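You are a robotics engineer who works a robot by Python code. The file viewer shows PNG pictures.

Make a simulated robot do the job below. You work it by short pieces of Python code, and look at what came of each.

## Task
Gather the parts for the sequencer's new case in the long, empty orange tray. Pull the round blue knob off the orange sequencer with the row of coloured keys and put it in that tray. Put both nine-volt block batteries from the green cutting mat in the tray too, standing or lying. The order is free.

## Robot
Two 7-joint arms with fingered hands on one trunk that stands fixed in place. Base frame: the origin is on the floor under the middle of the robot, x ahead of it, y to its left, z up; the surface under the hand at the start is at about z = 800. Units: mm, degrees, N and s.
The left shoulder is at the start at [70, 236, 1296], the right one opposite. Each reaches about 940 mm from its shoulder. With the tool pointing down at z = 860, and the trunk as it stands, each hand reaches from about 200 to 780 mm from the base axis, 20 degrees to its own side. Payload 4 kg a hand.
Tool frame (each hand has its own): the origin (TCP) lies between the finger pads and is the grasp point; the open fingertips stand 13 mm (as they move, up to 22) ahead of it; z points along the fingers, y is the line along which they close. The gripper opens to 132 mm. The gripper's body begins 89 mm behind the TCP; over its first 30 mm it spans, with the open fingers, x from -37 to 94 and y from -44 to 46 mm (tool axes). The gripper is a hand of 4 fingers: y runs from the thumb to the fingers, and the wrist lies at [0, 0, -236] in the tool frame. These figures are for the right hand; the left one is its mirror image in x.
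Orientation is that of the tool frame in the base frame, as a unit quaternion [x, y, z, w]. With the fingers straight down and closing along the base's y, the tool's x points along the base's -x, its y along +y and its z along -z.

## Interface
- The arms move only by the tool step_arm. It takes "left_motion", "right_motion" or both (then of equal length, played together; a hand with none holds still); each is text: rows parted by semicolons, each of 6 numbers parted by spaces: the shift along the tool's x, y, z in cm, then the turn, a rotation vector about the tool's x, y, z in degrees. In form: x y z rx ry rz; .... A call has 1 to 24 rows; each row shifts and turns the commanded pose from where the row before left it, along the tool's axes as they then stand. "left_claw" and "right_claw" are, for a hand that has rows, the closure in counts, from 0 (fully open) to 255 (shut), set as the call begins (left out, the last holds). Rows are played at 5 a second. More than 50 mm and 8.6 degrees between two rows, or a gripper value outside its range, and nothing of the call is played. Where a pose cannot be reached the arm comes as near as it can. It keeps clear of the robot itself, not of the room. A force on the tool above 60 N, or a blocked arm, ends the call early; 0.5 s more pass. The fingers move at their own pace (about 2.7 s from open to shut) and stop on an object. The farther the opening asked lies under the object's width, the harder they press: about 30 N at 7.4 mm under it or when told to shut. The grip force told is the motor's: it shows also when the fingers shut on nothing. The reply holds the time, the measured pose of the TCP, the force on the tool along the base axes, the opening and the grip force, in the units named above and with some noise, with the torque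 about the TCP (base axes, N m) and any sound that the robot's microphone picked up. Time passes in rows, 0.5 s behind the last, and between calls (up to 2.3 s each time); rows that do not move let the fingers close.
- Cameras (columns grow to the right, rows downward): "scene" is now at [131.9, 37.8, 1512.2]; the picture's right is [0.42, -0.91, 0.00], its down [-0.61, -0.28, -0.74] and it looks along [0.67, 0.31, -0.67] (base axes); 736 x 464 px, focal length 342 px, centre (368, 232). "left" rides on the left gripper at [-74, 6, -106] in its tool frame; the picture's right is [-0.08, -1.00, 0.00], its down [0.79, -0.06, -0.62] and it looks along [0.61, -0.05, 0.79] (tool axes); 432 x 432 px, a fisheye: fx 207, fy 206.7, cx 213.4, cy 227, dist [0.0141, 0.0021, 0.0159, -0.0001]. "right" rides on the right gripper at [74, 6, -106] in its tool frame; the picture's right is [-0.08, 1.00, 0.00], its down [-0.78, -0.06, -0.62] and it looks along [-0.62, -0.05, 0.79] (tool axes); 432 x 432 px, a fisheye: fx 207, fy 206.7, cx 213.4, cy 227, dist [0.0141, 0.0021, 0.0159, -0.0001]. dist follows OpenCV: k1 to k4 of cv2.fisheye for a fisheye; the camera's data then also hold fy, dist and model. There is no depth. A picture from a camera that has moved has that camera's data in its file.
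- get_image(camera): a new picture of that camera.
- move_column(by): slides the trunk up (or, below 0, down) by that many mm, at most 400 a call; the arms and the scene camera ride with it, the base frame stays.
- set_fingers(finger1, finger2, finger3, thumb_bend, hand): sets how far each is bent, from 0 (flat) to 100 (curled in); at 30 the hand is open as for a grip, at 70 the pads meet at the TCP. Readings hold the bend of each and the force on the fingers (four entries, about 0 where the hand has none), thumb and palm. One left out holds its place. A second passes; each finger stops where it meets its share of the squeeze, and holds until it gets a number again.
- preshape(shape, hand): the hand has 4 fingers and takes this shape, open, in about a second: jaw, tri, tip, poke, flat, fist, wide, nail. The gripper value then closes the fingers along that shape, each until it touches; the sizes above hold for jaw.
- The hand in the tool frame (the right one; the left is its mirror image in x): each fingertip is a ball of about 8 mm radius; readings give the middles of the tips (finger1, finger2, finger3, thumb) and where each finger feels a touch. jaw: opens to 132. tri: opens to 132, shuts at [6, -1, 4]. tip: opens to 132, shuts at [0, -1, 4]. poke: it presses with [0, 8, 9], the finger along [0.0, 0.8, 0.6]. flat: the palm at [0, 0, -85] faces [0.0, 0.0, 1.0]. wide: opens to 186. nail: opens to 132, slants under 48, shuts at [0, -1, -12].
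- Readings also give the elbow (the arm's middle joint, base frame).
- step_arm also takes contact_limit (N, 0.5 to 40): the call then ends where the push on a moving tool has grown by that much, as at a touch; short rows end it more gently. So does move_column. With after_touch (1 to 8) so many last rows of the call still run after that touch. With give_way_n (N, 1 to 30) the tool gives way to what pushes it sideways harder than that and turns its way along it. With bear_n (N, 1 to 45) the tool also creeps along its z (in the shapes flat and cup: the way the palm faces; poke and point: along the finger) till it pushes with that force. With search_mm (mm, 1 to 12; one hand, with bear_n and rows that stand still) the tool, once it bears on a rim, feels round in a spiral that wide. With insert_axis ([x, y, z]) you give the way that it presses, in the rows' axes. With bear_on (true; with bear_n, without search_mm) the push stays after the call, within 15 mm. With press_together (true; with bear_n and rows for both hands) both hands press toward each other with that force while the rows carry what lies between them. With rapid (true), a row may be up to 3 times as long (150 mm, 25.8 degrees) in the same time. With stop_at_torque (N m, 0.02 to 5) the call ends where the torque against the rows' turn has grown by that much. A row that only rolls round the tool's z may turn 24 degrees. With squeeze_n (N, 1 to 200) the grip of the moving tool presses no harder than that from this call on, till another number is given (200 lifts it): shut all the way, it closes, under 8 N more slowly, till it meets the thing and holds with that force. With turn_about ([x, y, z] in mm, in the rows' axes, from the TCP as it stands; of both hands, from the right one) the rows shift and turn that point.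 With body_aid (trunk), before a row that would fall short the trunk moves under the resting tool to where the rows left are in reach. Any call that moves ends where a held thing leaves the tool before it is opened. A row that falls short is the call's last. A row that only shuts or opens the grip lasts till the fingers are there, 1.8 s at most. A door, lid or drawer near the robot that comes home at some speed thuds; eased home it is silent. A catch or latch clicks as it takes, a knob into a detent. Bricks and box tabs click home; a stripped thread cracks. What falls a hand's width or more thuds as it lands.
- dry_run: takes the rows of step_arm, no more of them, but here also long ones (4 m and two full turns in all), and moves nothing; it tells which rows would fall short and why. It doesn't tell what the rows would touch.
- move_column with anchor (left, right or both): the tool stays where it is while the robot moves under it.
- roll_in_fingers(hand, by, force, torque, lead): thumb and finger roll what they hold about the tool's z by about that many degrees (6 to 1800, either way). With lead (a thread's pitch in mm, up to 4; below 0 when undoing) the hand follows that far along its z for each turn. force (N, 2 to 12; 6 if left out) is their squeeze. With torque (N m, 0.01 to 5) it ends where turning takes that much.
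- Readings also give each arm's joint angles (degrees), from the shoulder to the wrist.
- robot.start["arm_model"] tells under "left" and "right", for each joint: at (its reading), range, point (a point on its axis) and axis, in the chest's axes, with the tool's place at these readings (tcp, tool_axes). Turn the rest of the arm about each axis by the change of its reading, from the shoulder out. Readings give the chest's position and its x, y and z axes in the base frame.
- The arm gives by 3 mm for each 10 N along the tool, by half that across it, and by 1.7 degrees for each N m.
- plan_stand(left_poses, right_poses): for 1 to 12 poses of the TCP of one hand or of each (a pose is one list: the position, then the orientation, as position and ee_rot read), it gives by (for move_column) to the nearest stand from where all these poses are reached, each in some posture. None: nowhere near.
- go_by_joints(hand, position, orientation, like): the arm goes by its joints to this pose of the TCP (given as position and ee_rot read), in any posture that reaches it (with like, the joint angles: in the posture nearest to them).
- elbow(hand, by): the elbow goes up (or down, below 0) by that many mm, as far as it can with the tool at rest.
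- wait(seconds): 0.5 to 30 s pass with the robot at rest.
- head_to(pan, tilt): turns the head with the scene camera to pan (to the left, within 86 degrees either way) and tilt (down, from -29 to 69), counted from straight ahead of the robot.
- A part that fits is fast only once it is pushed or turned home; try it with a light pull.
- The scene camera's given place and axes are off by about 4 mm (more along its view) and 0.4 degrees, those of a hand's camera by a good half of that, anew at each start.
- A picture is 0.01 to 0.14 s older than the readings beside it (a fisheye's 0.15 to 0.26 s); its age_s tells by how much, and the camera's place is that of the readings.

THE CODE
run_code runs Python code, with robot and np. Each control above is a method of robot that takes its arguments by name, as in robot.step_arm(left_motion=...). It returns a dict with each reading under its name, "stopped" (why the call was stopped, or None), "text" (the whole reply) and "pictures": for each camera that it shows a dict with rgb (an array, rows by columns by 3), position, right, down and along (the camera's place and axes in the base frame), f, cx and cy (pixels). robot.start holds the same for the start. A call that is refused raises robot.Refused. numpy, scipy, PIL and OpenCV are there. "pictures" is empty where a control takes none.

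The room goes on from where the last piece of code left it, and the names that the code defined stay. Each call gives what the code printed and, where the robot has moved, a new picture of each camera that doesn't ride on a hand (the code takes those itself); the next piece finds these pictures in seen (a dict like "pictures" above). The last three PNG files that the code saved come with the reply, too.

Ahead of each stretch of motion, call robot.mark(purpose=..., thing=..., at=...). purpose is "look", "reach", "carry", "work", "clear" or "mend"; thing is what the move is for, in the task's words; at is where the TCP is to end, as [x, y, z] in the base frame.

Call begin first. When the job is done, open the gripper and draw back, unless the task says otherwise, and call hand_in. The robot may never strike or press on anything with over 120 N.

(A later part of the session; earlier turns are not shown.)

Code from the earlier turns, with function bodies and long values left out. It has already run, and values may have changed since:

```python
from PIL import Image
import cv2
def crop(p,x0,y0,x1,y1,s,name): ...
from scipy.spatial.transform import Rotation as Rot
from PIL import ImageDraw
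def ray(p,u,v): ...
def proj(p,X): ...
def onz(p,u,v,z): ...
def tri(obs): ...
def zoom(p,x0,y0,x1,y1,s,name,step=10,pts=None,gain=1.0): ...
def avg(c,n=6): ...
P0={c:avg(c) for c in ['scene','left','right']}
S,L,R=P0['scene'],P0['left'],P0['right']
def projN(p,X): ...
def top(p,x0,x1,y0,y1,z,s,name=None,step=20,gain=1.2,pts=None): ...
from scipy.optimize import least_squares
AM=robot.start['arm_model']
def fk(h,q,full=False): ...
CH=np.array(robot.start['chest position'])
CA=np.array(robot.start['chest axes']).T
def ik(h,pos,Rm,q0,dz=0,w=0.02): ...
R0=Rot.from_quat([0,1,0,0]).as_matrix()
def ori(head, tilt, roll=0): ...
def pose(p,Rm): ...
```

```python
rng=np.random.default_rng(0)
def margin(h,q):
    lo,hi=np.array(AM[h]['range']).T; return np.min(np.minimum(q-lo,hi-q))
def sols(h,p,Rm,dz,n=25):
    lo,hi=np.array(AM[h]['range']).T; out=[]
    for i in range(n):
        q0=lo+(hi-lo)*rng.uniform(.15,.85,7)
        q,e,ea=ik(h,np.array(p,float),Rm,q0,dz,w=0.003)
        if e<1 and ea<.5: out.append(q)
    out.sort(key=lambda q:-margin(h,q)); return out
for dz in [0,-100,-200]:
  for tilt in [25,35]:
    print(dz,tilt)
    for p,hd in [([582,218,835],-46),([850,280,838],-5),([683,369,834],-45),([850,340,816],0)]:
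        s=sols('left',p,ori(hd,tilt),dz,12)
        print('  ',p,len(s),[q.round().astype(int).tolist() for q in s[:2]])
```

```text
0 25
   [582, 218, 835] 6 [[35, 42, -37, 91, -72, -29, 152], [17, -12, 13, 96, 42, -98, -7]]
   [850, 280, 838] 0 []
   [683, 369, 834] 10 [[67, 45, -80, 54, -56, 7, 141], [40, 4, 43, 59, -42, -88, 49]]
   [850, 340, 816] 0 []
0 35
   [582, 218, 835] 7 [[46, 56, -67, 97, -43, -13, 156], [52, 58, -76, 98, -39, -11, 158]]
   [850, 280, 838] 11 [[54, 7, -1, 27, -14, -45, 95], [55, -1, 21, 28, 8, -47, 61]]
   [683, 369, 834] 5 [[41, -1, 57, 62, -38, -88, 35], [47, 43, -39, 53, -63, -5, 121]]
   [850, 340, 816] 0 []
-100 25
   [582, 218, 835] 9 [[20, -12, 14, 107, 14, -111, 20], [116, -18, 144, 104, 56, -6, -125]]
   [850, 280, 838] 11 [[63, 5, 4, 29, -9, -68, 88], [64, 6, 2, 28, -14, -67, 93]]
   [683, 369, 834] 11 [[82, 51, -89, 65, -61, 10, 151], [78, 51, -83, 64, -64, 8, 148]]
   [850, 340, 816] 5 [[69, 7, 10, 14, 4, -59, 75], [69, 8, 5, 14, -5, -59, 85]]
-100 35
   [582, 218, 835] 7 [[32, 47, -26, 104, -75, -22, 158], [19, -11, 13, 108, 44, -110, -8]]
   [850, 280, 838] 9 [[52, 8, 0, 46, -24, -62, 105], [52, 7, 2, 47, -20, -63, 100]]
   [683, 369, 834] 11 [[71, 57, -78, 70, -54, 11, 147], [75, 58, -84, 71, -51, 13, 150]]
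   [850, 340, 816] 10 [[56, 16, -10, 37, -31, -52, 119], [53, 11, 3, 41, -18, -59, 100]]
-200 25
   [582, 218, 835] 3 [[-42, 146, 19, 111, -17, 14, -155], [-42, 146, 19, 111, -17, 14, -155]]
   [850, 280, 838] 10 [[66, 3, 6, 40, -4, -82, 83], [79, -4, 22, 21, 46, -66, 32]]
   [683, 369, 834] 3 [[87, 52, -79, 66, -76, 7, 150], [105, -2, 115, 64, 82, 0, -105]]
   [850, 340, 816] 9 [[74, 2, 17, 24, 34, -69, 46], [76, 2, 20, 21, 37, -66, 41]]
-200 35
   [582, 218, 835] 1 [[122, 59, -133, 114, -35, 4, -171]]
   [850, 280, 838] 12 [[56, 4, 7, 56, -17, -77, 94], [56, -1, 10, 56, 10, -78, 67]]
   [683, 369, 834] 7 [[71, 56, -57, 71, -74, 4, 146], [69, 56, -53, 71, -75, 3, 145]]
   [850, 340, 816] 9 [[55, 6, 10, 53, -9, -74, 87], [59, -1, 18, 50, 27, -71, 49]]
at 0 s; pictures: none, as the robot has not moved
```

```python
robot.mark(purpose='reach',thing='round blue knob',at=[683,369,834])
r=robot.preshape(shape='tip',hand='left'); print(r['text'])
robot.mark(purpose='reach',thing='orange sequencer',at=[680,301,830])
r=robot.preshape(shape='poke',hand='right'); print(r['text'])
P1={c:avg(c,2) for c in ['scene','left','right']}
zoom(P1['left'],0,0,432,432,2,'l.png',step=50,gain=1.3)
zoom(P1['right'],0,0,432,432,2,'r.png',step=50,gain=1.3)
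zoom(P1['scene'],170,130,590,320,3,'s.png',step=50,gain=1.3)
```

```text
t: 0.9
left_position: [422.8, 396.5, 1046.8]
left_ee_rot: [0.0, 1.0, -0.001, 0.0]
left_wrist_force: [-0.1, -0.8, 0.2]
left_wrist_torque: [-0.03, -0.02, 0.0]
left_finger_gap: 132.0
left_gripper_force: 0.0
left_shape: tip
left_bend: [5.0, 30.0, 5.0, 25.0]
left_finger forces: [0.0, 0.0, 0.1, 0.0, 0.1, 0.0]
left_fingertips: [[-22.1, 99.2, -8.5], [-0.4, 74.0, 4.9], [23.1, 99.2, -9.4], [-0.2, -76.3, 2.8]]
left_joint angles: [-23.8, 124.4, 15.7, 122.1, -62.7, 19.9, -131.0]
left_elbow: [180.0, 517.8, 1472.2]
right_position: [559.6, 13.7, 1123.7]
right_ee_rot: [0.0, 1.0, 0.0, -0.001]
right_wrist_force: [-0.4, 0.0, -0.3]
right_wrist_torque: [-0.01, 0.02, -0.01]
right_finger_gap: 131.9
right_gripper_force: 0.0
right_shape: jaw
right_bend: [30.0, 30.0, 30.0, 30.0]
right_finger forces: [0.0, 0.0, 0.1, 0.0, 0.0, 0.0]
right_fingertips: [[22.6, 74.7, 4.8], [0.0, 72.8, 4.5], [-22.5, 73.7, 5.2], [-0.2, -74.5, 4.2]]
right_joint angles: [116.3, 2.8, -105.4, 75.1, -83.8, 28.9, 70.2]
right_elbow: [384.2, -223.1, 1442.2]
trunk travel left (down, up): [-775.0, 165.0]
chest position: [3.8, 2.5, 1295.0]
chest axes: [[1.0, 0.0, -0.0034], [0.0, 1.0, -0.0017], [0.0034, 0.0017, 1.0]]
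head pan, tilt: [24.7, 42.2]
t: 2.5
left_position: [422.7, 396.6, 1046.8]
left_ee_rot: [0.0, 1.0, -0.001, 0.0]
left_wrist_force: [0.1, -0.1, -0.5]
left_wrist_torque: [0.0, 0.01, 0.01]
left_finger_gap: 132.0
left_gripper_force: 0.0
left_shape: tip
left_bend: [1.0, 30.0, 1.0, 30.0]
left_finger forces: [0.0, 0.0, 0.0, 0.0, 0.0, 0.0]
left_fingertips: [[-22.5, 101.6, -12.2], [-0.4, 74.0, 4.9], [22.8, 102.4, -12.1], [-0.1, -75.3, 4.3]]
left_joint angles: [-23.8, 124.4, 15.7, 122.1, -62.7, 19.9, -131.0]
left_elbow: [180.0, 517.8, 1472.2]
right_position: [559.6, 13.7, 1123.8]
right_ee_rot: [0.0, 1.0, 0.0, -0.001]
right_wrist_force: [-0.4, 1.1, 0.2]
right_wrist_torque: [-0.06, 0.04, 0.01]
right_finger_gap: 0.0
right_gripper_force: 0.1
right_shape: poke
right_bend: [81.0, 79.0, 81.0, 96.0]
right_finger forces: [0.0, 0.1, 0.0, 0.0, 0.0, 0.1]
right_fingertips: [[23.6, 8.8, -31.1], [0.3, 11.3, -27.3], [-23.8, 9.0, -30.8], [0.0, 3.3, 3.6]]
right_joint angles: [116.3, 2.8, -105.4, 75.1, -83.8, 28.9, 70.2]
right_elbow: [384.2, -223.1, 1442.2]
trunk travel left (down, up): [-775.0, 165.0]
chest position: [3.7, 2.5, 1295.0]
chest axes: [[1.0, 0.0, -0.0034], [0.0, 1.0, -0.0017], [0.0034, 0.0017, 1.0]]
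head pan, tilt: [24.7, 42.2]
at 2 s; pictures: scene, l.png, r.png, s.png
```

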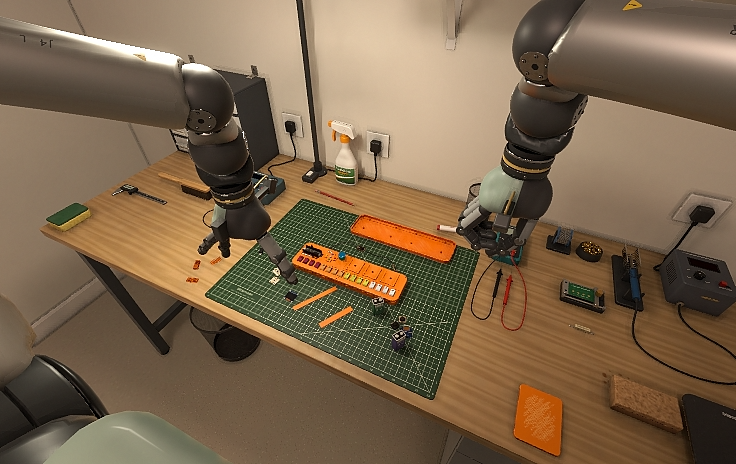

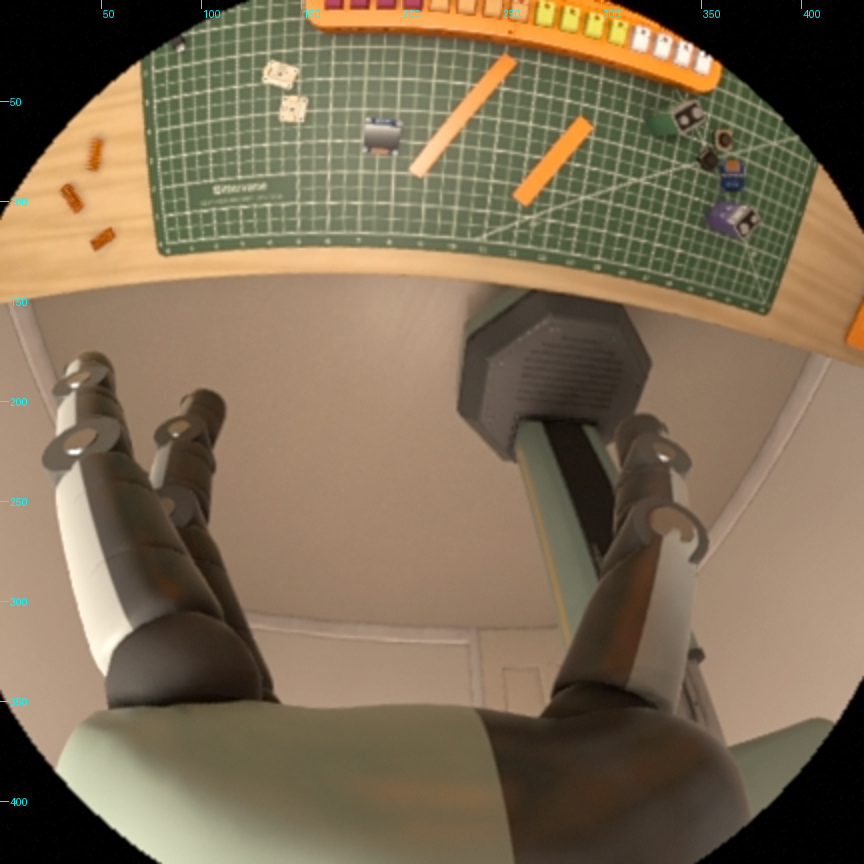

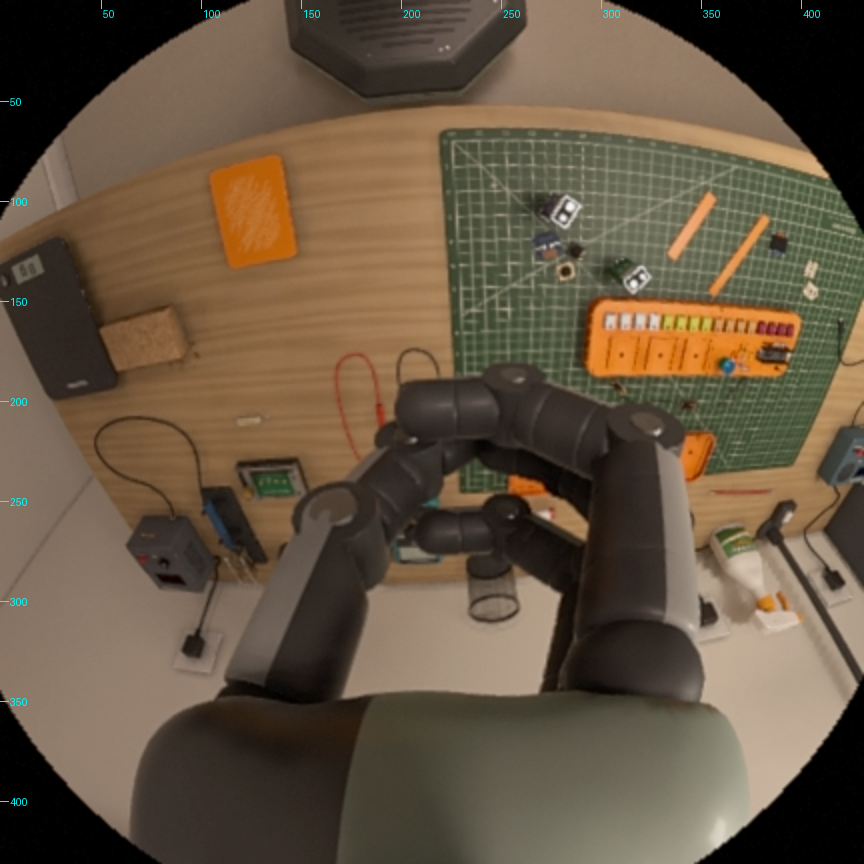

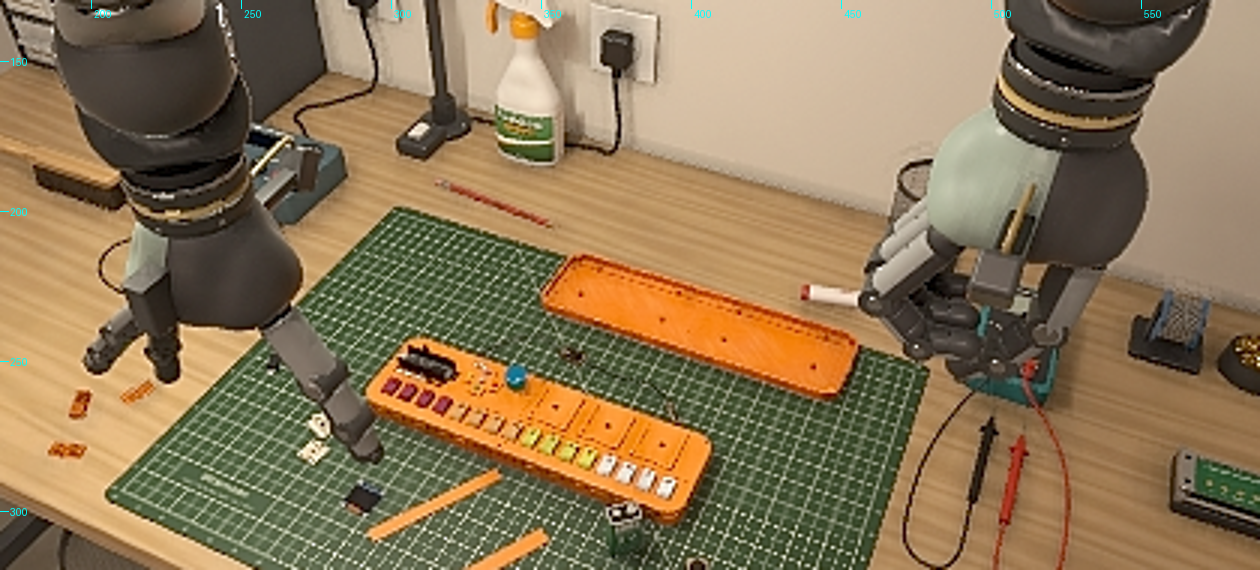

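```python
from scipy.spatial.transform import Slerp
last=r
def cur(h,r=None):
    r=r or last
    return np.array(r[h+'_position'],float),Rot.from_quat(r[h+'_ee_rot']).as_matrix()
def rows_from(poses):
    out=[]
    for (p0,A0),(p1,A1) in zip(poses[:-1],poses[1:]):
        d=A0.T@(p1-p0)/10; rv=np.degrees(Rot.from_matrix(A0.T@A1).as_rotvec())
        out.append(np.r_[d,rv])
    return np.array(out)
def txt(rows): return '; '.join(' '.join('%.3f'%v for v in r) for r in rows)
def ease(n,a=0.25):
    t=(np.arange(n)+.5)/n; v=np.minimum(1,np.minimum(t,1-t)/a); v=0.25+0.75*v
    return np.r_[0,np.cumsum(v)]/v.sum()
def path(pts,A0,A1,n,a=0.25,rs=(0,1)):
    # Bezier through control points, even speed with soft ends
    pts=np.array(pts,float); T=np.linspace(0,1,400)
    C=np.repeat(pts[None],400,0)
    while C.shape[1]>1: C=C[:,:-1]*(1-T)[:,None,None]+C[:,1:]*T[:,None,None]
    C=C[:,0]; s=np.r_[0,np.cumsum(np.linalg.norm(np.diff(C,axis=0),axis=1))]; s=s/max(s[-1],1e-9) if s[-1]>1e-6 else T
    sl=Slerp([0,1],Rot.from_matrix([A0,A1])); e=ease(n,a)
    return [(np.array([np.interp(u,s,C[:,k]) for k in range(3)]),sl(np.clip((u-rs[0])/(rs[1]-rs[0]),0,1)).as_matrix()) for u in e]
def track(h,poses,q,dz):
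    for p,A in poses:
        q,e,ea=ik(h,p,A,np.array(q,float),dz); print('  ',p.round(),round(e),round(ea),q.round().astype(int).tolist())
    return q
DZ=-130
for roll in [180,0]:
    s=sols('right',[680,301,830],ori(41,40,roll),DZ,14); print(roll,[q.round().astype(int).tolist() for q in s[:4]])
p,A=cur('right')
tp=np.array([680,301,830-DZ+40.])
ps=path([p,tp],A,ori(41,40,180),8)
print(rows_from(ps)[3])
track('right',ps,last['right_joint angles'],0)
print(robot.dry_run(right_motion=txt(rows_from(ps)))['text'])
for hd in [-30,-45,-60,-90]:
    s=sols('left',[683,369,834],ori(hd,33),DZ,12); print(hd,[q.round().astype(int).tolist() for q in s[:4]])
```

```text
180 []
0 []
[ 1.4  3.8  3.2 -7.4  2.8 20.3]
   [ 560.   14. 1124.] 0 0 [117, 2, -107, 74, -83, 30, 70]
   [ 568.   33. 1115.] 0 0 [114, 1, -105, 70, -82, 30, 77]
   [ 583.   69. 1100.] 0 0 [109, 0, -102, 64, -79, 27, 92]
   [ 601.  113. 1081.] 0 0 [103, -1, -96, 60, -74, 21, 112]
   [ 620.  157. 1062.] 0 0 [96, -2, -91, 59, -69, 12, 132]
   [ 638.  202. 1043.] 0 0 [91, -5, -87, 57, -63, 1, 150]
   [ 657.  246. 1024.] 0 0 [85, -10, -84, 52, -57, -10, 167]
   [ 672.  282. 1008.] 0 0 [78, -17, -74, 43, -52, -25, 171]
   [ 680.  301. 1000.] 1 0 [74, -22, -68, 37, -47, -33, 169]
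every row is in reach
right fingertips at the last pose, as now bent (base frame): [[683.0, 292.0, 1039.0], [673.0, 281.0, 1022.0], [657.0, 269.0, 1010.0], [683.0, 300.0, 999.0]]
-30 [[56, 55, -47, 78, -67, -11, 158], [40, -2, 27, 84, 41, -102, -3], [40, 0, 24, 82, 51, -103, -10], [62, 58, -59, 79, -62, -6, 162]]
-45 [[45, -4, 41, 79, 9, -106, 5], [44, -2, 35, 78, 26, -107, -7], [45, 4, 24, 72, 56, -110, -29], [-61, 146, 2, 79, 16, 27, -157]]
-60 [[93, 51, -110, 62, -50, 33, 141], [73, 48, -66, 51, -75, 13, 121], [72, 47, -61, 50, -77, 10, 119], [50, -1, 45, 69, -1, -110, -1]]
-90 [[68, 20, 51, 16, -52, -106, 21], [91, 27, -140, 25, -47, 76, 113], [91, 27, -140, 24, -48, 77, 112], [90, 26, -141, 21, -50, 78, 111]]
at 2 s; pictures: scene
```

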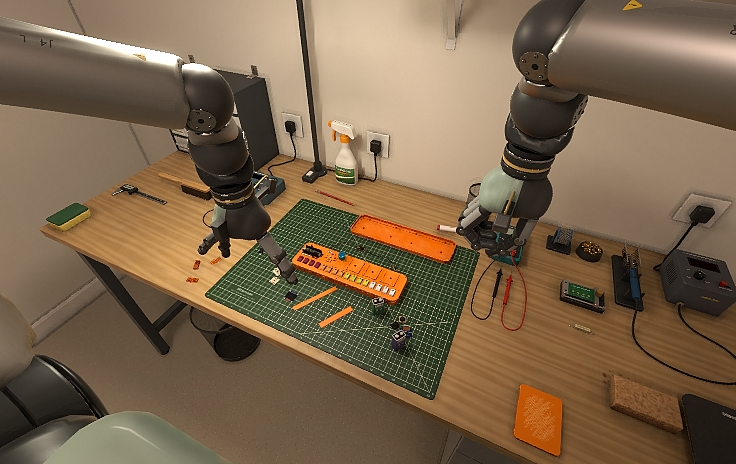

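```python
def best(h,p,Rm,dz,seeds):
    lo,hi=np.array(AM[h]['range']).T; res=[]
    for q0 in seeds:
        def f(q):
            T,A=fk(h,q); T=CH+[0,0,dz]+CA@T; A=CA@A
            m=np.minimum(q-lo,hi-q)
            return np.r_[T-p,np.degrees(Rot.from_matrix(A.T@Rm).as_rotvec())*3,0.03*np.maximum(0,25-m)]
        s=least_squares(f,np.clip(q0,lo+.6,hi-.6),bounds=(lo+.5,hi-.5),max_nfev=60)
        res.append((round(np.linalg.norm(s.fun[:6])),round(margin(h,s.x)),s.x.round().astype(int).tolist()))
    return res
seeds=[[70,-18,-60,40,-45,-30,160],[70,-18,-60,40,-45,-30,-140],[70,-18,-60,40,-45,-30,0]]
for dz in [-130,-200,-260]:
  for y in [301,251]:
    for hd,tl in [(41,40),(50,45),(60,45)]:
        print(dz,y,hd,tl,'top',best('right',np.array([680,y,830.]),ori(hd,tl,180),dz,seeds[:2]),'under',best('right',np.array([680,y,830.]),ori(hd,tl,0),dz,seeds[2:]))
```

```text
-130 301 41 40 top [(2, 1, [68, -22, -64, 35, -40, -37, 159]), (4, 1, [79, -22, -93, 36, -42, -16, -171])] under [(2, 1, [68, -22, -64, 35, -40, -36, -21])]
-130 301 50 45 top [(0, 5, [64, -18, -62, 41, -38, -31, 149]), (0, 3, [89, -20, -121, 45, -25, 1, -151])] under [(0, 6, [73, -17, -82, 41, -38, -18, -11])]
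-130 301 60 45 top [(0, 4, [71, -19, -69, 32, -42, -14, 148]), (0, 3, [90, -20, -127, 43, -18, 12, -155])] under [(0, 5, [76, -18, -87, 35, -39, -4, -15])]
-130 251 41 40 top [(0, 9, [58, -14, -52, 52, -42, -49, 149]), (0, 8, [89, -15, -111, 53, -38, -8, -150])] under [(0, 11, [73, -12, -78, 50, -46, -29, -2])]
-130 251 50 45 top [(0, 14, [60, -9, -58, 55, -42, -36, 149]), (0, 12, [93, -11, -121, 59, -23, -3, -151])] under [(0, 17, [72, -6, -81, 55, -40, -21, -8])]
-130 251 60 45 top [(0, 15, [66, -8, -65, 48, -46, -20, 149]), (0, 12, [94, -11, -127, 56, -15, 8, -155])] under [(0, 17, [74, -6, -82, 50, -41, -10, -16])]
-200 301 41 40 top [(0, 1, [76, -22, -63, 37, -50, -36, 169]), (1, 1, [85, -22, -84, 37, -50, -19, -171])] under [(0, 1, [78, -22, -69, 36, -51, -31, -6])]
-200 301 50 45 top [(0, 5, [67, -18, -53, 46, -46, -39, 150]), (0, 5, [97, -18, -115, 51, -31, 1, -151])] under [(0, 8, [80, -15, -79, 46, -45, -19, -4])]
-200 301 60 45 top [(0, 6, [74, -17, -61, 38, -50, -21, 150]), (0, 5, [99, -18, -123, 49, -21, 13, -152])] under [(0, 7, [82, -16, -83, 41, -45, -5, -11])]
-200 251 41 40 top [(0, 6, [61, -17, -42, 54, -50, -57, 151]), (0, 10, [95, -13, -105, 56, -45, -7, -149])] under [(0, 12, [81, -11, -78, 53, -54, -26, 8])]
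-200 251 50 45 top [(0, 12, [62, -11, -48, 58, -51, -43, 151]), (0, 14, [99, -9, -115, 64, -29, -2, -150])] under [(0, 17, [78, -6, -78, 59, -48, -22, -2])]
-200 251 60 45 top [(0, 14, [69, -9, -55, 52, -55, -27, 150]), (0, 14, [102, -9, -124, 62, -19, 10, -152])] under [(0, 18, [82, -5, -84, 55, -46, -7, -7])]
-260 301 41 40 top [(3, 1, [80, -22, -58, 39, -56, -39, 171]), (2, 1, [93, -22, -85, 38, -55, -14, -165])] under [(2, 1, [91, -22, -83, 38, -56, -16, 12])]
-260 301 50 45 top [(0, 3, [71, -20, -46, 46, -52, -44, 151]), (0, 6, [102, -17, -110, 53, -36, 4, -150])] under [(0, 7, [86, -16, -76, 47, -51, -18, 0])]
-260 301 60 45 top [(0, 5, [78, -18, -54, 38, -56, -25, 151]), (0, 6, [105, -17, -120, 51, -24, 16, -150])] under [(0, 7, [87, -16, -77, 41, -52, -7, -11])]
-260 251 41 40 top [(0, 3, [64, -20, -33, 54, -57, -64, 152]), (0, 11, [100, -12, -101, 57, -50, -5, -149])] under [(0, 11, [88, -12, -78, 53, -60, -22, 13])]
-260 251 50 45 top [(0, 9, [65, -14, -40, 58, -59, -49, 152]), (0, 16, [104, -7, -110, 65, -35, 0, -149])] under [(0, 16, [79, -7, -66, 59, -57, -27, -5])]
-260 251 60 45 top [(0, 12, [73, -11, -49, 52, -62, -31, 152]), (0, 15, [108, -8, -121, 64, -22, 13, -150])] under [(0, 17, [84, -6, -73, 55, -55, -12, -10])]
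at 2 s; pictures: none, as the robot has not moved
```

```python
seq=[('preknob',[655,397,900],-45,30),('knob',[683,369,835],-45,30),('tray k',[848,370,817],-10,30),('green',[582,218,842],-46,27),('tray g',[848,230,845],-10,27),('purple',[518,140,842],-34,27),('tray p',[848,300,845],-10,27)]
for dz in [-130,-170]:
  for q in [[60,50,-60,70,-65,5,140],[45,-4,41,79,9,-106,5]]:
    print(dz,q)
    for n,p,hd,tl in seq:
        e,m,q=best('left',np.array(p,float),ori(hd,tl),dz,[np.array(q,float)])[0]; print('   ',n,e,m,q)
q0=np.array(last['left_joint angles'])
for q in [[60,50,-60,70,-65,5,140],[45,-4,41,79,9,-106,5]]:
    e,m,q1=best('left',np.array([655,397,1030.]),ori(-45,30),0,[np.array(q,float)])[0]; print(q1)
    for t in np.linspace(0,1,9):
        T,A,pts=fk('left',q0+(np.array(q1)-q0)*t,True); print('   ',(CH+T).round(),A[:,2].round(2).tolist(),(CH+pts[3]).round())
print(onz(S,346,182,800),onz(S,316,178,800),onz(S,275,160,800),onz(S,270,195,800))
```

```text
-130 [60, 50, -60, 70, -65, 5, 140]
    preknob 0 18 [93, 62, -93, 77, -63, 16, 154]
    knob 0 22 [79, 55, -82, 70, -61, 10, 150]
    tray k 8 1 [83, 17, -99, 10, -49, 16, 171]
    green 0 1 [52, 49, -43, 103, -83, -18, 171]
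    tray g 0 21 [72, 10, -19, 23, -47, -55, 130]
    purple 163 1 [72, 1, 39, 3, -83, -114, 131]
    tray p 0 25 [68, 12, -3, 27, -38, -64, 110]
-130 [45, -4, 41, 79, 9, -106, 5]
    preknob 10 1 [46, -2, 40, 87, 0, -114, 14]
    knob 0 8 [44, -2, 35, 78, 14, -107, 4]
    tray k 0 30 [62, 7, 21, 33, 3, -67, 57]
    green 2 1 [24, -17, 22, 110, 0, -114, 27]
    tray g 0 25 [60, 2, 3, 40, -16, -74, 93]
    purple 0 3 [10, -1, -12, 125, 30, -112, 43]
    tray p 0 25 [62, 2, 13, 39, 6, -74, 64]
-170 [60, 50, -60, 70, -65, 5, 140]
    preknob 0 16 [103, 62, -101, 78, -64, 19, 156]
    knob 0 19 [87, 56, -87, 72, -63, 13, 153]
    tray k 5 1 [87, 17, -101, 10, -54, 17, 171]
    green 9 1 [57, 51, -44, 103, -83, -12, 171]
    tray g 0 21 [75, 10, -20, 23, -53, -57, 135]
    purple 171 1 [76, 0, 38, 3, -83, -114, 133]
    tray p 0 30 [68, 11, 2, 32, -38, -71, 109]
-170 [45, -4, 41, 79, 9, -106, 5]
    preknob 25 1 [48, -2, 39, 90, 0, -114, 16]
    knob 0 4 [46, -1, 35, 80, 9, -111, 10]
    tray k 0 27 [65, 4, 24, 36, 17, -71, 44]
    green 118 1 [81, 1, 1, 3, 83, -114, -48]
    tray g 0 14 [75, -9, 28, 26, 51, -61, 22]
    purple 171 1 [79, -12, -10, 3, 83, -114, -22]
    tray p 0 25 [63, 2, 12, 42, 7, -79, 64]
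[93, 62, -93, 77, -63, 16, 154]
    [ 419.  396. 1051.] [0.0, 0.0, -1.0] [ 178.  517. 1471.]
    [ 432.  456. 1063.] [0.12, -0.07, -0.99] [ 125.  546. 1446.]
    [ 439.  495. 1056.] [0.21, -0.15, -0.97] [  90.  566. 1405.]
    [ 453.  509. 1034.] [0.28, -0.24, -0.93] [  78.  579. 1356.]
    [ 479.  500. 1009.] [0.33, -0.32, -0.89] [  89.  584. 1310.]
    [517. 473. 990.] [0.35, -0.39, -0.85] [ 122.  580. 1277.]
    [563. 439. 986.] [0.35, -0.43, -0.83] [ 167.  569. 1263.]
    [611. 409. 999.] [0.34, -0.42, -0.84] [ 216.  551. 1273.]
    [ 659.  394. 1033.] [0.36, -0.36, -0.86] [ 260.  528. 1305.]
[46, -2, 40, 87, 0, -114, 14]
    [ 419.  396. 1051.] [0.0, 0.0, -1.0] [ 178.  517. 1471.]
    [ 547.  409. 1121.] [0.52, -0.1, -0.85] [ 129.  562. 1405.]
    [ 628.  470. 1229.] [0.87, -0.03, -0.5] [ 101.  582. 1322.]
    [ 645.  571. 1317.] [0.96, 0.22, -0.17] [ 101.  577. 1233.]
    [ 620.  678. 1330.] [0.86, 0.51, -0.07] [ 127.  548. 1150.]
    [ 593.  739. 1261.] [0.7, 0.67, -0.25] [ 174.  495. 1087.]
    [ 597.  713. 1146.] [0.59, 0.57, -0.57] [ 233.  423. 1051.]
    [ 631.  589. 1051.] [0.52, 0.19, -0.83] [ 292.  337. 1047.]
    [ 661.  395. 1026.] [0.39, -0.32, -0.86] [ 337.  244. 1072.]
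[1054.2  551.3  800. ] [1030.8  665.2  800. ] [1073.6  882.1  800. ] [871.4 756.1 800. ]
at 2 s; pictures: none, as the robot has not moved
```

```python
for dz in [-50,-90,-130]:
  print(dz,'right',best('right',np.array([678,301,830.]),ori(55,45,180),dz,[[66,-18,-62,40,-40,-25,150]]))
  for tl in [33,38,43]:
    o=[]
    for n,p,hd,_ in seq:
        q=[62,20,-25,45,-45,-45,130] if 'tray' in n else [55,55,-65,90,-55,-5,150]
        e,m,q=best('left',np.array(p,float),ori(hd,tl),dz,[np.array(q,float)])[0]; o.append((n,e,m,q[3]))
    print('  ',tl,o)
a=top(R,490,610,110,250,846,5,gain=1.0,step=10); b=top(L,490,610,110,250,846,5,gain=1.3,step=10)
im=Image.new('RGB',(1400,600)); im.paste(a,(0,0)); im.paste(b,(700,0)); im.save('b.png')
R1=P1['right']
top(R1,590,730,160,520,822,3.5,'r.png',gain=1.0,step=10)
```

```text
-50 right [(2, 1, [68, -22, -90, 25, -30, -5, 162])]
   33 [('preknob', 0, 25, 74), ('knob', 0, 28, 64), ('tray k', 0, 11, 13), ('green', 0, 15, 101), ('tray g', 0, 26, 28), ('purple', 3, 1, 116), ('tray p', 0, 25, 27)]
   38 [('preknob', 0, 25, 75), ('knob', 0, 32, 66), ('tray k', 0, 23, 25), ('green', 0, 19, 102), ('tray g', 0, 33, 40), ('purple', 0, 7, 119), ('tray p', 0, 33, 35)]
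   43 [('preknob', 0, 30, 76), ('knob', 0, 34, 67), ('tray k', 0, 25, 27), ('green', 0, 22, 104), ('tray g', 0, 33, 47), ('purple', 0, 13, 122), ('tray p', 0, 40, 43)]
-90 right [(0, 4, [66, -19, -70, 32, -36, -18, 148])]
   33 [('preknob', 0, 22, 77), ('knob', 0, 25, 68), ('tray k', 0, 23, 25), ('green', 0, 8, 104), ('tray g', 0, 33, 35), ('purple', 18, 1, 121), ('tray p', 0, 29, 31)]
   38 [('preknob', 0, 25, 78), ('knob', 0, 29, 69), ('tray k', 0, 27, 29), ('green', 0, 14, 106), ('tray g', 0, 33, 45), ('purple', 5, 1, 122), ('tray p', 0, 39, 41)]
   43 [('preknob', 0, 26, 78), ('knob', 0, 31, 71), ('tray k', 0, 34, 36), ('green', 0, 20, 106), ('tray g', 0, 33, 52), ('purple', 0, 4, 125), ('tray p', 0, 37, 48)]
-130 right [(0, 5, [67, -18, -65, 38, -41, -24, 149])]
   33 [('preknob', 0, 19, 78), ('knob', 0, 24, 71), ('tray k', 0, 25, 27), ('green', 0, 2, 107), ('tray g', 0, 33, 38), ('purple', 33, 1, 125), ('tray p', 0, 32, 34)]
   38 [('preknob', 0, 22, 80), ('knob', 0, 25, 72), ('tray k', 0, 32, 34), ('green', 0, 7, 109), ('tray g', 0, 32, 48), ('purple', 20, 1, 126), ('tray p', 0, 35, 44)]
   43 [('preknob', 0, 24, 81), ('knob', 0, 28, 74), ('tray k', 0, 40, 42), ('green', 0, 13, 110), ('tray g', 0, 32, 55), ('purple', 8, 1, 128), ('tray p', 0, 37, 51)]
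at 2 s; pictures: b.png, r.png
```

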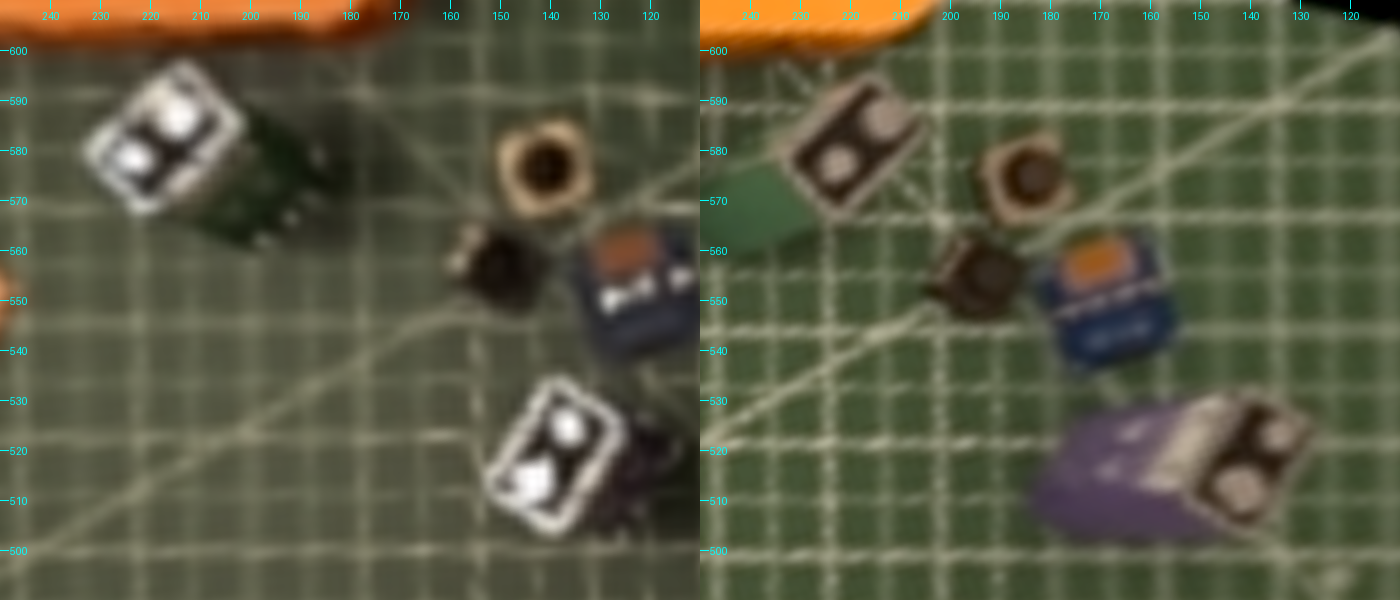

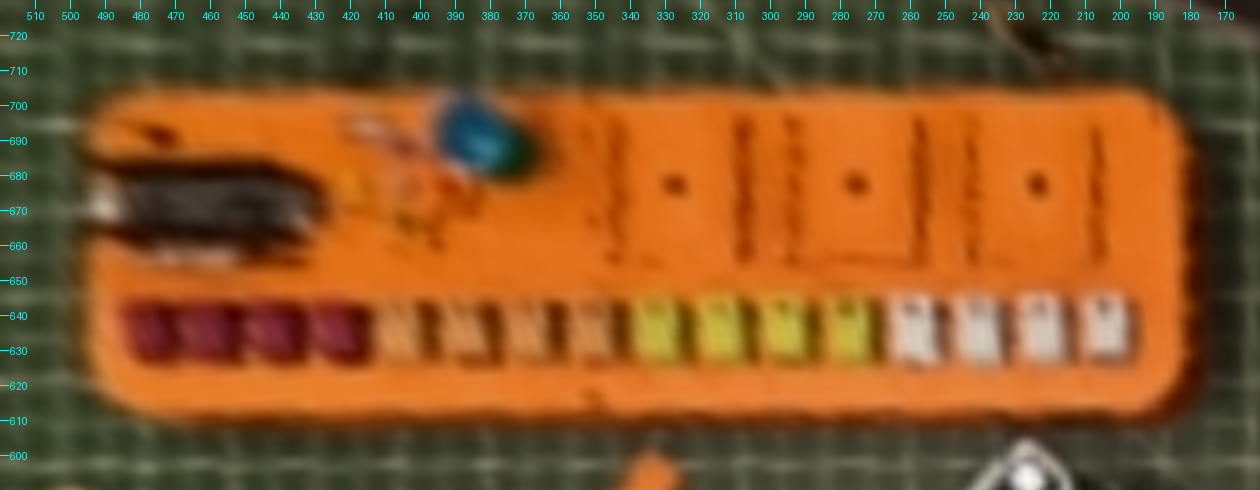

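```python
TIP=np.array([0,-1,4.])
def oriB(head,tilt,bank=0):
    return Rot.from_euler('z',head,degrees=True).as_matrix()@Rot.from_euler('x',bank,degrees=True).as_matrix()@Rot.from_euler('y',-tilt,degrees=True).as_matrix()@R0
AG=oriB(-47,40,4)
G=np.array([582.3,217.5,837]); tG=G-AG@TIP
print(tG,[ (tG+AG@np.array(v)).round() for v in [[23,102,-12],[-23,102,-12],[0,30,5],[0,-32,4]]])
preG=tG-AG[:,2]*100+[0,0,25]; print(preG)
e,m,q1=best('left',preG,AG,0,[np.array([55,55,-65,90,-55,-5,150.])])[0]; print(e,m,q1)
q0=np.array(last['left_joint angles'])
for t in np.linspace(0,1,11):
    T,A,pts=fk('left',q0+(np.array(q1)-q0)*t,True); T=CH+T
    tips=np.array([T+A@np.array(v) for v in [[23,102,-12],[-23,102,-12],[0,74,5],[0,-75,4],[-94,0,-89]]])
    print('   ',T.round(),'min z',tips[:,2].min().round(),'min y',tips[:,1].min().round(),(CH+pts[3]).round())
for n,p,A in [('g',tG,AG),('tg',[850,195,843],oriB(-8,40,4)),('p',[516,140,840],oriB(-32,40,4)),('tp',[850,262,843],oriB(-5,40,4))]:
    print(n,best('left',np.array(p,float),A,0,[np.array([62,20,-25,45,-45,-45,130.]),np.array([55,55,-65,90,-55,-5,150.])]))
print(robot.plan_stand(left_poses=[pose(tG,AG),pose([850,195,843],oriB(-8,40,4)),pose([516,140,840],oriB(-32,40,4)),pose([850,262,843],oriB(-5,40,4))]))
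a=top(R1,600,660,170,350,826,7,gain=1.0,step=10); b=top(L,600,660,170,350,826,7,gain=1.0,step=10)
im=Image.new('RGB',(1260,840)); im.paste(a,(0,0)); im.paste(b,(0,420)); im.save('b.png')
```

```text
[581.1 219.9 840.1] [array([639., 308., 842.]), array([661., 281., 871.]), array([605., 238., 838.]), array([560., 196., 835.])]
[533.4 263.3 941.5]
0 16 [20, 68, -28, 117, -53, -13, 156]
    [ 419.  396. 1051.] min z 1046.0 min y 321.0 [ 178.  517. 1471.]
    [ 426.  410. 1044.] min z 1033.0 min y 347.0 [ 155.  537. 1449.]
    [ 432.  419. 1033.] min z 1016.0 min y 389.0 [ 135.  554. 1424.]
    [ 440.  423. 1021.] min z 1002.0 min y 386.0 [ 119.  567. 1395.]
    [ 448.  420. 1006.] min z 995.0 min y 338.0 [ 108.  576. 1363.]
    [459. 411. 991.] min z 979.0 min y 311.0 [ 101.  581. 1330.]
    [471. 394. 976.] min z 948.0 min y 297.0 [ 100.  583. 1296.]
    [485. 371. 963.] min z 923.0 min y 293.0 [ 104.  581. 1262.]
    [500. 342. 952.] min z 911.0 min y 286.0 [ 113.  575. 1229.]
    [516. 306. 945.] min z 915.0 min y 259.0 [ 127.  566. 1199.]
    [532. 265. 942.] min z 933.0 min y 212.0 [ 145.  553. 1171.]
g [(0, 26, [15, 40, -18, 98, -58, -26, 132]), (0, 25, [35, 57, -56, 100, -38, -15, 147])]
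tg [(0, 29, [57, 12, -48, 35, -27, -33, 143]), (0, 25, [59, 13, -52, 34, -28, -31, 147])]
p [(0, 26, [7, 40, -31, 117, -39, -49, 146]), (0, 23, [11, 44, -36, 117, -37, -48, 149])]
tp [(0, 33, [56, 16, -42, 35, -27, -33, 139]), (0, 25, [58, 18, -51, 34, -29, -29, 147])]
{'stopped': None, 'text': 'by: -200.0', 'by': -200.0, 'pictures': {}}
at 2 s; pictures: scene, b.png
```

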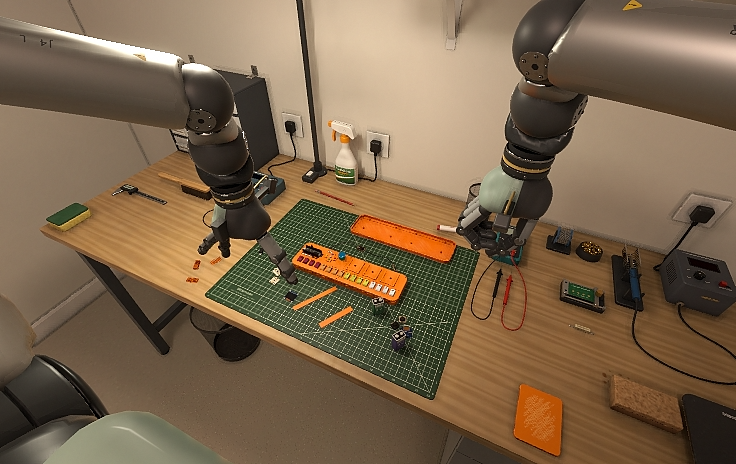

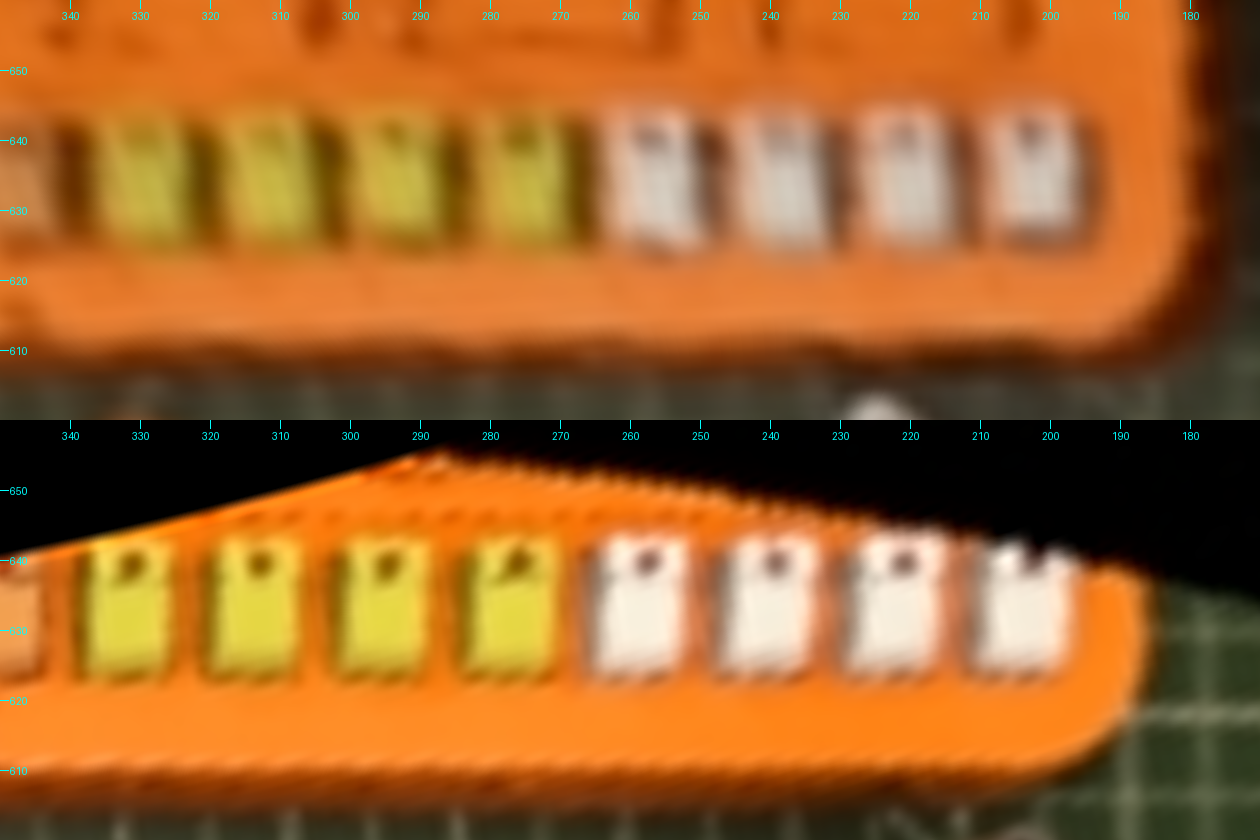

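```python
for n,p,A in [('g',tG,AG),('pre',preG,AG),('tg',[850,195,843],oriB(-8,40,4)),('tg45',[845,195,843],oriB(-5,45,4)),('tg+50',[850,195,893],oriB(-8,40,4)),('tg+100',[850,195,943],oriB(-8,40,4)),('p',[516,140,840],oriB(-32,40,4)),('p+50',[516,140,890],oriB(-32,40,4)),('p+100',[516,140,940],oriB(-32,40,4)),('tp',[850,262,843],oriB(-5,40,4)),('k',[683,369,835],ori(-45,35)),('tk',[850,350,816],ori(-5,35))]:
    print(n,robot.plan_stand(left_poses=[pose(p,A)])['text'])
for y in [301,251]:
  for hd,tl in [(55,45),(50,45),(50,48)]:
    print(y,hd,tl,robot.plan_stand(right_poses=[pose([678,y,830],ori(hd,tl,180))])['text'])
p,A=cur('left')
print(robot.dry_run(left_motion=txt(rows_from(path([p,[850,195,843]],A,oriB(-8,40,4),4))))['text'])
```

```text
g by: 0.0
pre by: 0.0
tg by: -200.0
tg45 by: -200.0
tg+50 by: -200.0
tg+100 by: -100.0
p by: 0.0
p+50 by: 0.0
p+100 by: 0.0
tp by: -200.0
k by: -200.0
tk by: -200.0
301 55 45 by: -300.0
301 50 45 by: -300.0
301 50 48 by: -300.0
251 55 45 by: -300.0
251 50 45 by: -300.0
251 50 48 by: -300.0
left hand would fall short: row 3, 4 (row 3: joint 1, 2 at its end (1 is at the shoulder); short by 123.0 mm and 10.0 degrees; another posture of the arm reaches the last pose; with body_aid the robot looks for a place from which the rows are in reach)
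left fingertips at the last pose, as now bent (base frame): [[872.0, 292.0, 876.0], [862.0, 267.0, 846.0], [838.0, 299.0, 847.0], [841.0, 119.0, 836.0]]
at 2 s; pictures: scene
```

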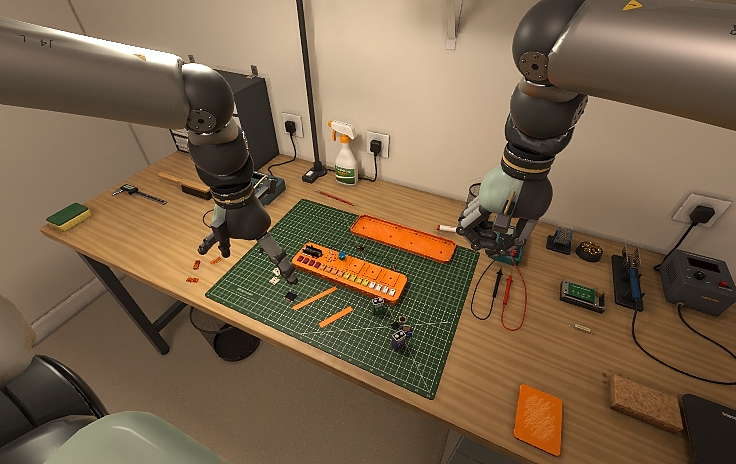

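```python
def show(r,hs=('left',)):
    print('t',r['t'],'stopped:',r['stopped'])
    for h in hs:
        print(h,r[h+'_position'],'F',r[h+'_wrist_force'],'T',r[h+'_wrist_torque'],'gap',r[h+'_finger_gap'],'grip',r[h+'_gripper_force'],'ff',r[h+'_finger forces'])
        print('   tips',r[h+'_fingertips'],'q',r[h+'_joint angles'])
    known=('t:','left_','right_','trunk','chest','head')
    for l in r['text'].split('\n'):
        if not l.startswith(known) or 'touch' in l: print('  >',l)
    print('   chest z',r['chest position'][2])
robot.mark(purpose='reach',thing='green nine-volt battery',at=tG.round().tolist())
last=robot.go_by_joints(hand='left',position=preG.tolist(),orientation=Rot.from_matrix(AG).as_quat().tolist(),like=[20,66,-30,117,-52,-13,155])
show(last)
L2=avg('left',4)
zoom(L2,0,0,432,432,2.4,'l.png',step=50,gain=1.2,pts=[[582.3,217.5,846],[518.5,139,846],[683.5,369.5,840]])
```

```text
t 9.4 stopped: None
left [533.9, 263.4, 942.8] F [-0.2, -0.5, -0.4] T [0.0, 0.01, 0.0] gap 132.0 grip 0.1 ff [0.0, 0.0, 0.0, 0.0, 0.0, 0.0]
   tips [[-22.5, 101.6, -12.2], [-0.4, 74.0, 4.9], [22.8, 102.4, -12.1], [-0.1, -75.3, 4.3]] q [20.0, 68.2, -27.8, 117.9, -53.0, -13.1, 156.5]
   chest z 1295.6
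at 9 s; pictures: scene, l.png
```

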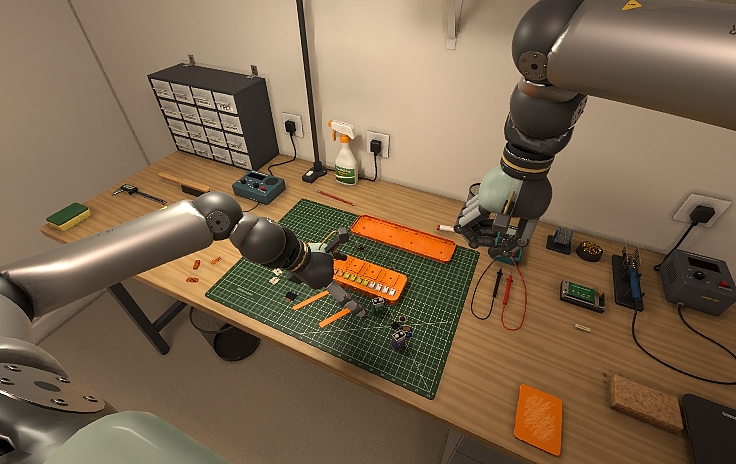

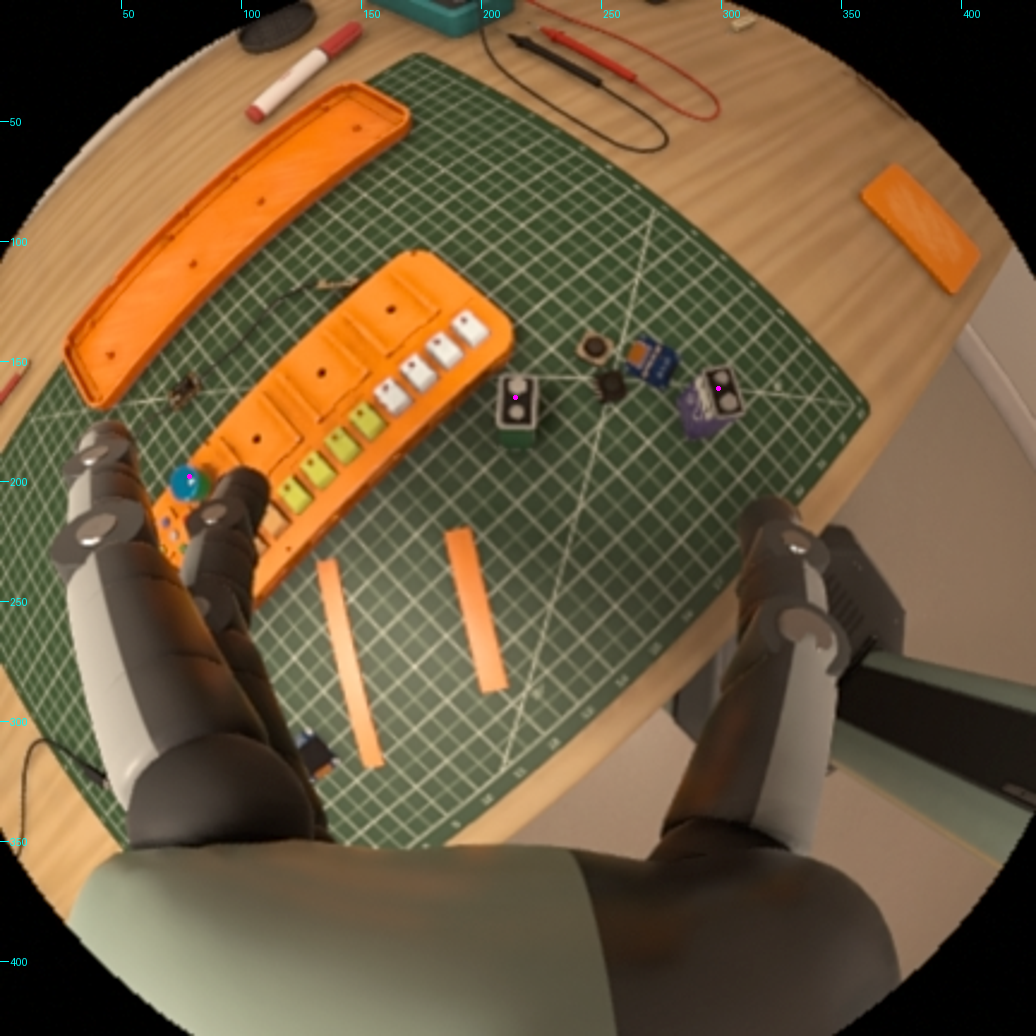

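```python
a=top(L2,490,610,110,250,846,5,gain=1.0,step=10); a.save('b.png')
top(L2,590,730,160,420,820,4.5,'r.png',gain=1.0,step=10)
top(L2,790,930,80,440,802,3.4,'l.png',gain=1.0,step=10)
p,A=cur('left')
t=[850,195,843]
ps=path([p,tG],A,AG,2)+path([tG,tG+[0,0,130],np.array(t)+[-30,0,130],t],AG,oriB(-8,40,4),14)[1:]
print(robot.dry_run(left_motion=txt(rows_from(ps)))['text'])
```

```text
every row is in reach
left fingertips at the last pose, as now bent (base frame): [[873.0, 292.0, 873.0], [863.0, 267.0, 843.0], [839.0, 299.0, 843.0], [841.0, 119.0, 834.0]]
at 9 s; pictures: scene, b.png, r.png, l.png
```

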